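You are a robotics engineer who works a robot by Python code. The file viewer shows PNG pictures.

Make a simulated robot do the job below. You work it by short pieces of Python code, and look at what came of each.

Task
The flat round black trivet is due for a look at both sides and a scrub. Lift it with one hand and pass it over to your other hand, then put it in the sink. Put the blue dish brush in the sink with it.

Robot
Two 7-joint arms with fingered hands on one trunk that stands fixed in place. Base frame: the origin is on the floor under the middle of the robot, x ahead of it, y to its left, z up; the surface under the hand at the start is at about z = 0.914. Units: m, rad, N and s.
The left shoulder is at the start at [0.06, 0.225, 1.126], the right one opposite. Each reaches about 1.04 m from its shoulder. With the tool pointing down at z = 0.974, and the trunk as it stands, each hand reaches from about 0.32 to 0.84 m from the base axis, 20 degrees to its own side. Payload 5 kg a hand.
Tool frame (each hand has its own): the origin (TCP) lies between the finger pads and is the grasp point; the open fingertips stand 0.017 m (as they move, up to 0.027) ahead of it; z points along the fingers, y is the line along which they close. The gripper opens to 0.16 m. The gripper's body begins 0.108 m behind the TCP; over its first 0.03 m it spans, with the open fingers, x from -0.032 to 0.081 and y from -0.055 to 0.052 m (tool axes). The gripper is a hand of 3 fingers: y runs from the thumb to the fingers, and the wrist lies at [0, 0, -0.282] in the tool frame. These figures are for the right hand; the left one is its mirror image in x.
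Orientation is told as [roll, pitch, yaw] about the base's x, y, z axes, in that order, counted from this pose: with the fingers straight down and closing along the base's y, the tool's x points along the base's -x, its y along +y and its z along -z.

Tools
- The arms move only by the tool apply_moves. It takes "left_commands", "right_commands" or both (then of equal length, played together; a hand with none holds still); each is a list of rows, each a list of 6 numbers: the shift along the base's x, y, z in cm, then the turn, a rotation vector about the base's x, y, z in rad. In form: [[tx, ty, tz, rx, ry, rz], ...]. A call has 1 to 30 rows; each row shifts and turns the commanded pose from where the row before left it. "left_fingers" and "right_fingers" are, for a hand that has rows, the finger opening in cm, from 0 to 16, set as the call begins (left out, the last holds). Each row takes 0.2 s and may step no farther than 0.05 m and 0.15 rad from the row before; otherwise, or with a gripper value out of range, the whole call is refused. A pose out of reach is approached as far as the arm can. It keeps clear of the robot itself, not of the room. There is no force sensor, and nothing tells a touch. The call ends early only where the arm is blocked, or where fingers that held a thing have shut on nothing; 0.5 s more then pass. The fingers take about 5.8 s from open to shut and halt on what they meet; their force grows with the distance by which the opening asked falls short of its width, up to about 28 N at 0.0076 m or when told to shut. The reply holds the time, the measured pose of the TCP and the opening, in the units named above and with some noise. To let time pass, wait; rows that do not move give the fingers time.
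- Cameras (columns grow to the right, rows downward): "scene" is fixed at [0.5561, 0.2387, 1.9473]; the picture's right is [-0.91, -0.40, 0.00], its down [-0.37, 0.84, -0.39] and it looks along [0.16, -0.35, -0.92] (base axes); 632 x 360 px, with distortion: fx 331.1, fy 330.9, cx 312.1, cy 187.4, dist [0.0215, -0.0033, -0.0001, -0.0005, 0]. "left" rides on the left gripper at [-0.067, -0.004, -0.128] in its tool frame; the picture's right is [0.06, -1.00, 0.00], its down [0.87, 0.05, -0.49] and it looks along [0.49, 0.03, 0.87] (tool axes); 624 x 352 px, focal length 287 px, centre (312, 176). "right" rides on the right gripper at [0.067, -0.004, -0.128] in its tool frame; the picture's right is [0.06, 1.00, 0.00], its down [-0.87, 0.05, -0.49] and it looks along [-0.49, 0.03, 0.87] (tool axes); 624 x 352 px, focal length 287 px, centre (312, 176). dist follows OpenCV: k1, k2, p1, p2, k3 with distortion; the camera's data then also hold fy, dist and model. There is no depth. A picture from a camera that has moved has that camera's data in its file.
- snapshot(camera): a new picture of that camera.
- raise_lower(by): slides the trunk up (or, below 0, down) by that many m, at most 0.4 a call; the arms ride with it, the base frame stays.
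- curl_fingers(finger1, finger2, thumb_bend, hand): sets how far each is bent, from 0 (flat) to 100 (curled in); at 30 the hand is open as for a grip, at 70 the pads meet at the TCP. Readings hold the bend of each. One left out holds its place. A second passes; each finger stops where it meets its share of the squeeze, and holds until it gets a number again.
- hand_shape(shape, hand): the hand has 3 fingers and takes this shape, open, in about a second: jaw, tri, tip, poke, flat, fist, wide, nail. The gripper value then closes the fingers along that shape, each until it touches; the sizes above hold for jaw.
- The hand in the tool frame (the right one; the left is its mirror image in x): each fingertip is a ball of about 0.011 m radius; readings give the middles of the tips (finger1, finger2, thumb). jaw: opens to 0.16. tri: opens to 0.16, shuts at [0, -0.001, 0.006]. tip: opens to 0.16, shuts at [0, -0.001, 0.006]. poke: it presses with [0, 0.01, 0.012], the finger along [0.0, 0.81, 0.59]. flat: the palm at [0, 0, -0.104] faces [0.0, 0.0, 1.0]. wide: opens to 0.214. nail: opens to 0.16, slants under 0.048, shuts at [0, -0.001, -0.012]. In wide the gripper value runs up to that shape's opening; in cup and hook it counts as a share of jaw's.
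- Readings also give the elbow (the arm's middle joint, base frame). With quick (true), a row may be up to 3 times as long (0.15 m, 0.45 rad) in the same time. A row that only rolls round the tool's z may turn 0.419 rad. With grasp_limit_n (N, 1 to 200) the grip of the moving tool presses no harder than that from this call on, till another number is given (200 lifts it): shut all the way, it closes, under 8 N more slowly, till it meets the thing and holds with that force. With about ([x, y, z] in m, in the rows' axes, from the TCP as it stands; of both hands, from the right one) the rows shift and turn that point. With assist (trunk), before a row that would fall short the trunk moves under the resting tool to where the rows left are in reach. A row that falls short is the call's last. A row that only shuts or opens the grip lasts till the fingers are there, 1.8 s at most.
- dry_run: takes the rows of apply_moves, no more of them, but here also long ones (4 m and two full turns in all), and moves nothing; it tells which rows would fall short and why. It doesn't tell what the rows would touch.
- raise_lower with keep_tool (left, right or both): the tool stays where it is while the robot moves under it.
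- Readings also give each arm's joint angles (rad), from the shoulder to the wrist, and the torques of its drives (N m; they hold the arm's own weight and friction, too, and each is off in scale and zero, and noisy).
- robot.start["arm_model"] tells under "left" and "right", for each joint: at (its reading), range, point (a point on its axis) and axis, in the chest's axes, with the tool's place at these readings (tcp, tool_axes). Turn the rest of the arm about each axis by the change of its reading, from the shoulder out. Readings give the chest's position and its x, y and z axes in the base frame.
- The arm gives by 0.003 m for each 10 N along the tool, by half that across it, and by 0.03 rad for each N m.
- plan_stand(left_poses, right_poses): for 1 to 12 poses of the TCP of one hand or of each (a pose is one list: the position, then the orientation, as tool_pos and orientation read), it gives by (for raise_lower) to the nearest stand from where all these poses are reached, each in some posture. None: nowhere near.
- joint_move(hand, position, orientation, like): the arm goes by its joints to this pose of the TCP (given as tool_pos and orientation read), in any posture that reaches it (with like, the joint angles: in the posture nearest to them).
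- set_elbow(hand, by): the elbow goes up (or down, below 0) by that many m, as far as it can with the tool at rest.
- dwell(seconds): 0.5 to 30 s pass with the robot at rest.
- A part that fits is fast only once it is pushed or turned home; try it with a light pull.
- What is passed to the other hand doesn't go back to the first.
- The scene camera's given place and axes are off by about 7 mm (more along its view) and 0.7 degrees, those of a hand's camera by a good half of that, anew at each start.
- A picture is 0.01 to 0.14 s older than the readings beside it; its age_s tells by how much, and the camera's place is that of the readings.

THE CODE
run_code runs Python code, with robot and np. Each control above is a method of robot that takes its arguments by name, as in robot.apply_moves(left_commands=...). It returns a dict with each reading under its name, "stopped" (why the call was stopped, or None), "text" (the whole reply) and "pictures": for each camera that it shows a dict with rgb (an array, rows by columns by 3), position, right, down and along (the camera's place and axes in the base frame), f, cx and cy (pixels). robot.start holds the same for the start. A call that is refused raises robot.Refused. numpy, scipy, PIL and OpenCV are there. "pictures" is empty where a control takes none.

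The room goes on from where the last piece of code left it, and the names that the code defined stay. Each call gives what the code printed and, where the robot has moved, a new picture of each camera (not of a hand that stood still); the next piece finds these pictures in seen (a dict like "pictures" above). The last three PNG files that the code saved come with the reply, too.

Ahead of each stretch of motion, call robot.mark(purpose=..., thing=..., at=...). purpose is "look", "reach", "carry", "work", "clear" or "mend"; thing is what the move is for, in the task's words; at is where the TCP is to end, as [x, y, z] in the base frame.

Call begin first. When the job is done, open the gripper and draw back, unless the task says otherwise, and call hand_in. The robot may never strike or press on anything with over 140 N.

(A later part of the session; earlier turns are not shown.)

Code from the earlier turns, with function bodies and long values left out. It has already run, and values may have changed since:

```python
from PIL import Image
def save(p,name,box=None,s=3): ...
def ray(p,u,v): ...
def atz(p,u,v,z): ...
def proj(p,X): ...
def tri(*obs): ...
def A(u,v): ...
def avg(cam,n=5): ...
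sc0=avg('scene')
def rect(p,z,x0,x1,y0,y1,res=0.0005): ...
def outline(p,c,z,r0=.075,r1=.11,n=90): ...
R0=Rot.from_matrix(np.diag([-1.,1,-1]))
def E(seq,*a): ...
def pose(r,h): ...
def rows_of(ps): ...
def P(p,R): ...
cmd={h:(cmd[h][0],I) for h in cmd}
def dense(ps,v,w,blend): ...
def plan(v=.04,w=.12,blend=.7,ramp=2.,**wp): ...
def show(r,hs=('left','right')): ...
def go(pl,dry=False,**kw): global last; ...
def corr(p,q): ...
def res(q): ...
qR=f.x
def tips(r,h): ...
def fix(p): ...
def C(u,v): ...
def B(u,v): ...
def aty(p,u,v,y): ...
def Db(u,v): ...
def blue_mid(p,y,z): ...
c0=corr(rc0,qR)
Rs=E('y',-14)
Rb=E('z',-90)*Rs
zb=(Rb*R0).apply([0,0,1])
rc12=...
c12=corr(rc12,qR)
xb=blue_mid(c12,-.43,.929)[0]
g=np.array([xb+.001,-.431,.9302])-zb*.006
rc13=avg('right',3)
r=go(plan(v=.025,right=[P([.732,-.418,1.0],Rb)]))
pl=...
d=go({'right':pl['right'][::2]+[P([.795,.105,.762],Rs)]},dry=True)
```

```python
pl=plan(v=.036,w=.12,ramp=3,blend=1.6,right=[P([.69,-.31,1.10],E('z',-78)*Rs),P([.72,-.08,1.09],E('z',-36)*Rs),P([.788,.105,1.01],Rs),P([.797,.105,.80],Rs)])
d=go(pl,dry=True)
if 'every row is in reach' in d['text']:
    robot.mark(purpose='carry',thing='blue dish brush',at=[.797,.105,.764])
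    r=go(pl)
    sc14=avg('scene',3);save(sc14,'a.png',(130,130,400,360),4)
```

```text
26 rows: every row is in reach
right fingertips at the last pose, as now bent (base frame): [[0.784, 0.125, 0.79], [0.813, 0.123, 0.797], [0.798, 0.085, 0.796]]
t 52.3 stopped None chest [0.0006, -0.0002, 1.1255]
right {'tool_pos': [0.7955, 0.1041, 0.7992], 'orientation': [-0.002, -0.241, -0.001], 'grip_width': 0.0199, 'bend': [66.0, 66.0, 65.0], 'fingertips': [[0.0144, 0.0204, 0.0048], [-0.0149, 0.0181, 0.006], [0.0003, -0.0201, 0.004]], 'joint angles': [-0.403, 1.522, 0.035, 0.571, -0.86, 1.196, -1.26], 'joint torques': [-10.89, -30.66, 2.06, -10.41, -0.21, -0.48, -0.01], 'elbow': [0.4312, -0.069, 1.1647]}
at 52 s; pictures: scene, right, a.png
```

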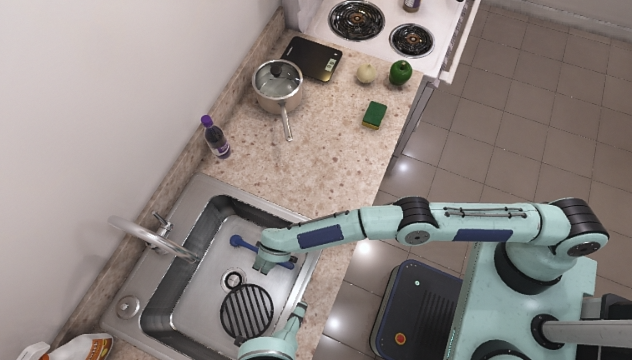

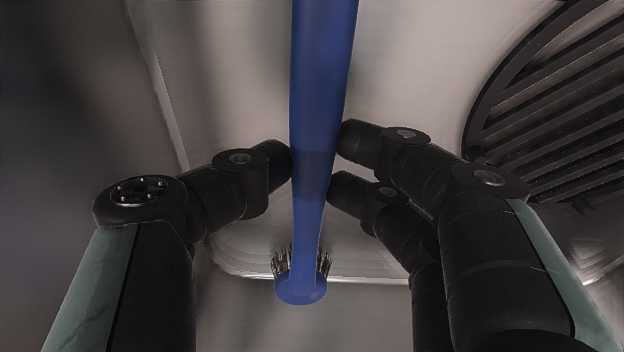

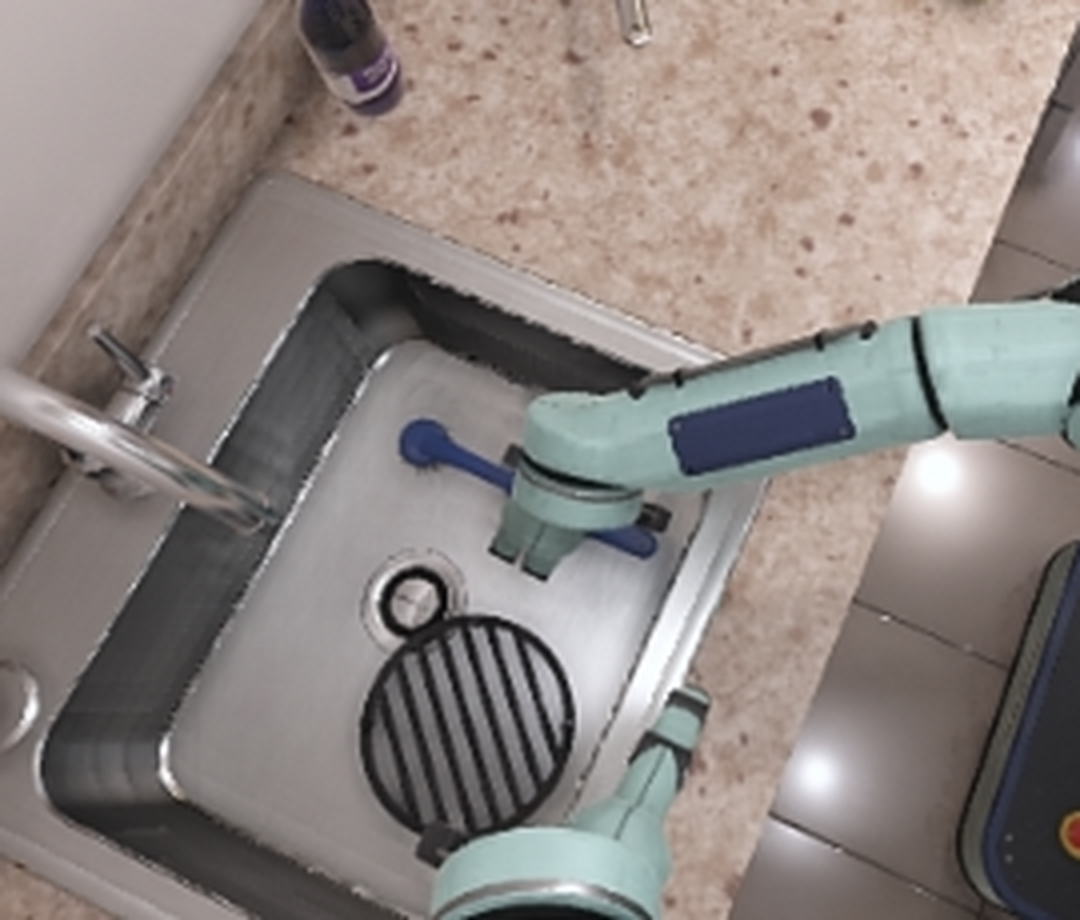

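```python
pl=plan(v=.011,ramp=2.5,right=[P([.796,.105,.7635],Rs)])
d=go(pl,dry=True)
if 'every row is in reach' in d['text']:
    robot.mark(purpose='carry',thing='blue dish brush',at=[.796,.105,.7635])
    r=go(pl);print(tips(r,'right'))
```

```text
6 rows: every row is in reach
right fingertips at the last pose, as now bent (base frame): [[0.782, 0.125, 0.754], [0.812, 0.123, 0.761], [0.797, 0.085, 0.759]]
t 53.7 stopped None chest [-0.0, 0.0001, 1.1254]
right {'tool_pos': [0.7959, 0.1041, 0.766], 'orientation': [0.0, -0.243, -0.001], 'grip_width': 0.0194, 'bend': [66.0, 67.0, 65.0], 'fingertips': [[0.0144, 0.0204, 0.0048], [-0.0149, 0.0181, 0.006], [0.0003, -0.0201, 0.004]], 'joint angles': [-0.389, 1.585, 0.033, 0.529, -0.857, 1.162, -1.251], 'joint torques': [-10.06, -27.42, 1.77, -9.27, -0.11, -0.44, 0.0], 'elbow': [0.4305, -0.063, 1.1357]}
[[0.7831 0.1245 0.7579]
 [0.8118 0.1222 0.7638]
 [0.7966 0.084  0.762 ]]
at 54 s; pictures: scene, right
```

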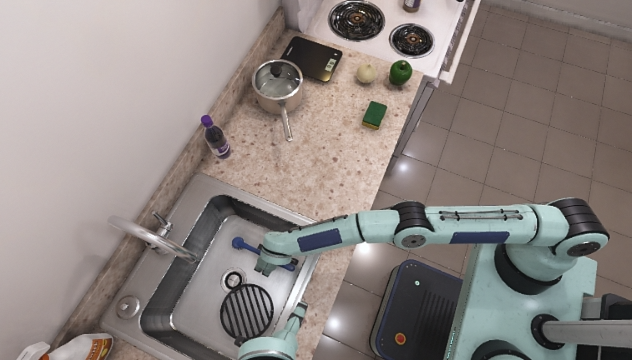

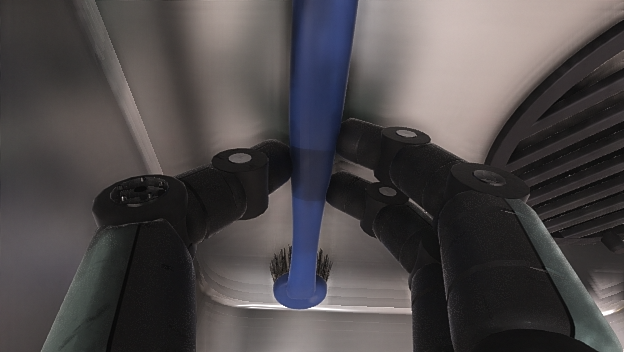

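```python
pl=plan(v=.036,ramp=3,blend=1.6,right=[P([.79,.103,1.0],Rs),P([.64,-.12,1.11],Rs)])
d=go(pl,dry=True)
if 'every row is in reach' in d['text']:
    pl['right']=[cmd['right']]*5+pl['right']
    robot.mark(purpose='clear',thing='blue dish brush',at=[.64,-.12,1.11])
    r=go(pl,right_fingers=7.0)
    sc15=avg('scene',4)
    Image.fromarray(np.vstack([sc0['rgb'],sc15['rgb']]).astype('uint8')).resize((1264,1440),Image.LANCZOS).save('a.png')
    save(sc15,'b.png',(110,160,350,360),5)
```

```text
18 rows: every row is in reach
right fingertips at the last pose, as now bent (base frame): [[0.626, -0.1, 1.101], [0.656, -0.102, 1.107], [0.641, -0.14, 1.106]]
t 60.1 stopped None chest [0.0005, 0.0001, 1.1259]
right {'tool_pos': [0.6396, -0.1186, 1.1105], 'orientation': [0.0, -0.243, -0.001], 'grip_width': 0.0693, 'bend': [53.0, 53.0, 52.0], 'fingertips': [[0.0144, 0.0457, 0.0067], [-0.0151, 0.0451, 0.0061], [0.0003, -0.0473, 0.0067]], 'joint angles': [-0.316, 0.468, 0.049, 1.607, -0.838, 1.185, -1.314], 'joint torques': [-8.08, -17.43, 3.92, -10.46, -0.22, -0.29, 0.01], 'elbow': [0.2655, -0.2759, 1.4675]}
at 60 s; pictures: scene, right, a.png, b.png
```

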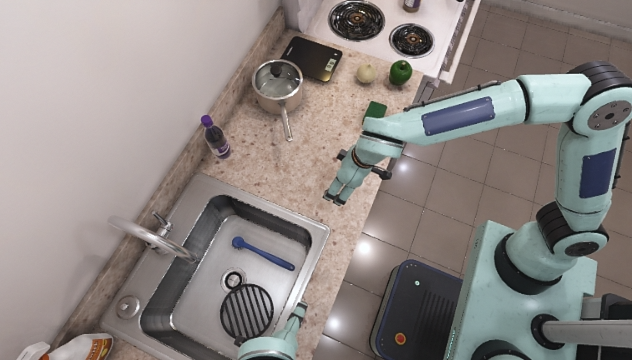

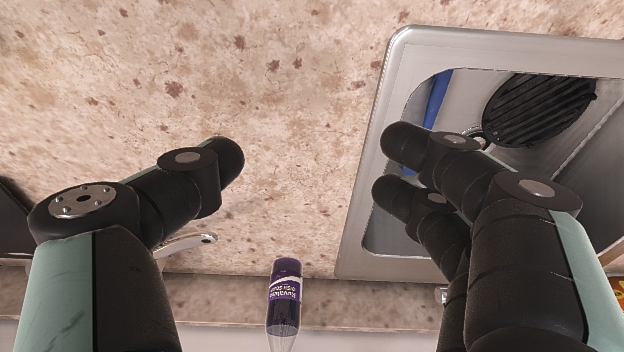

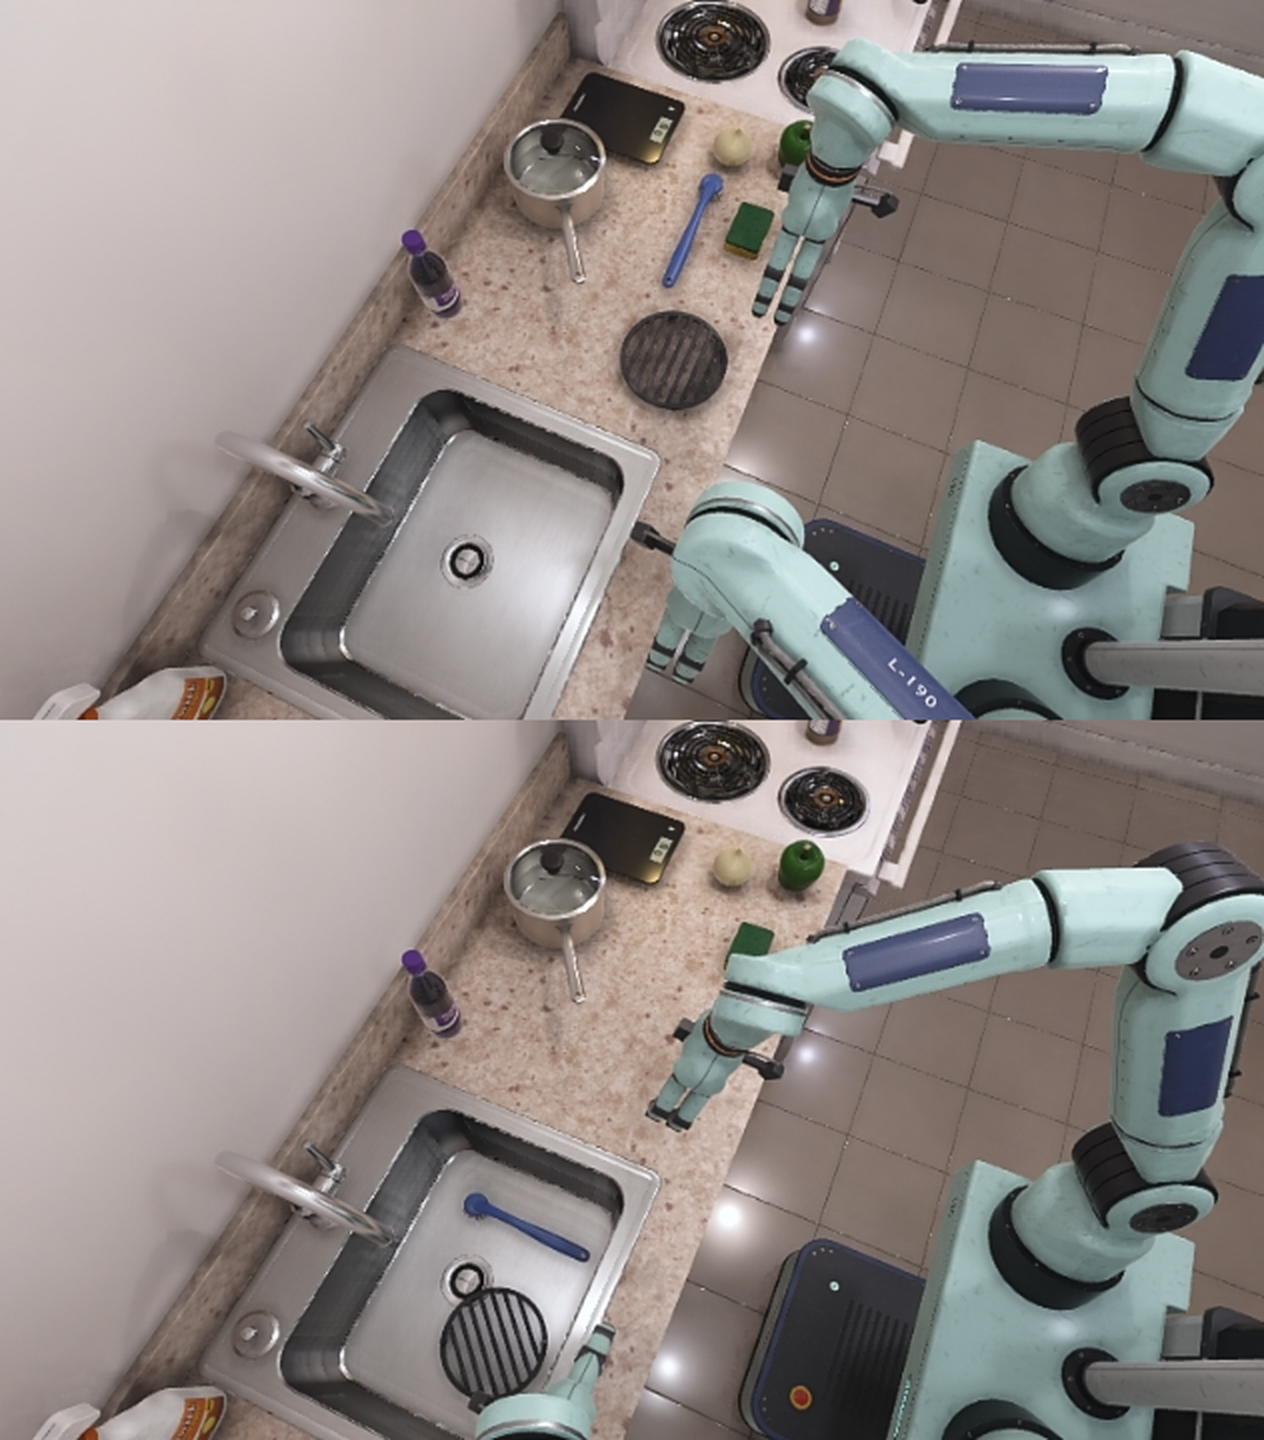

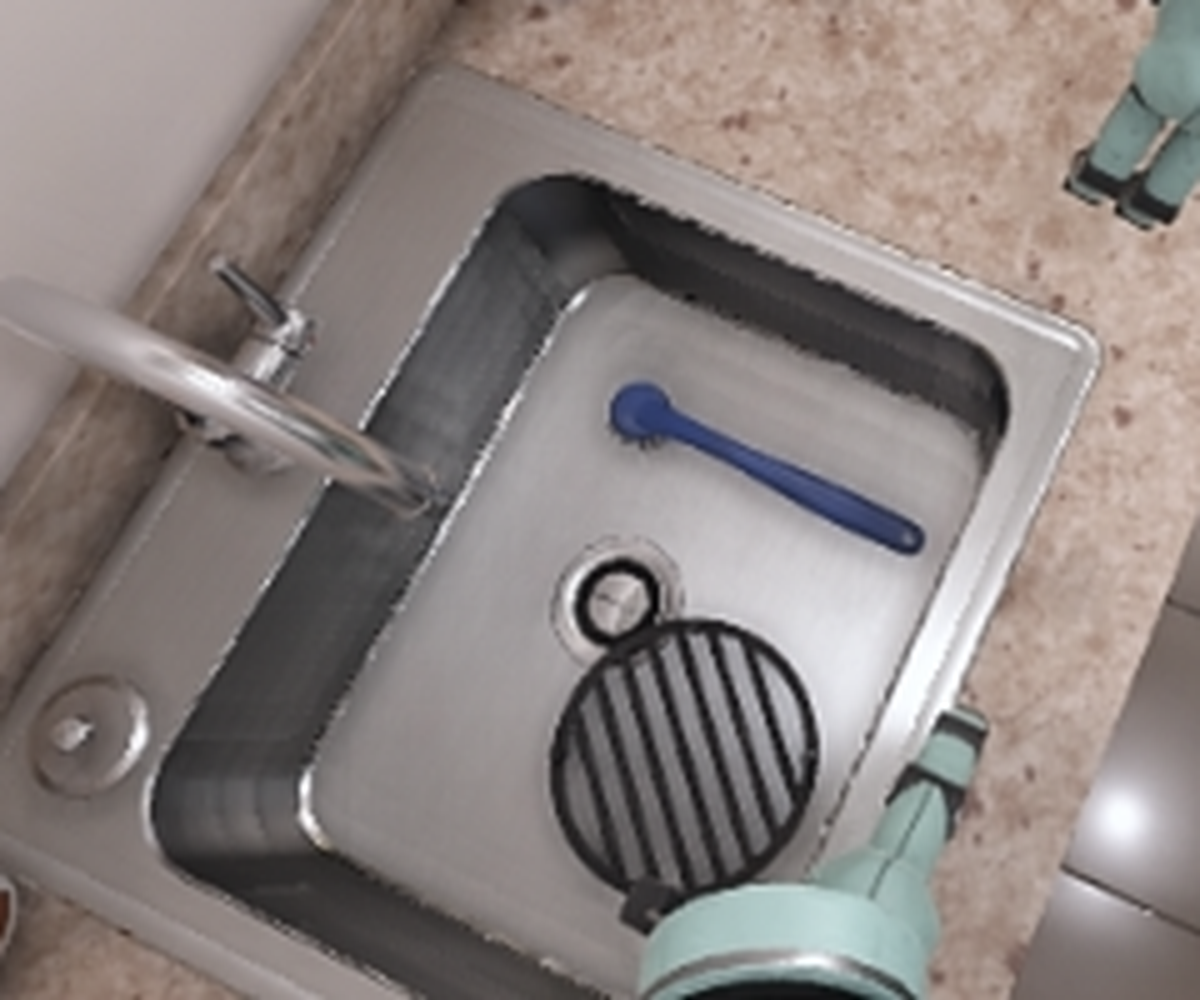

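Request:
hand_in()

```text
Handed in.
```

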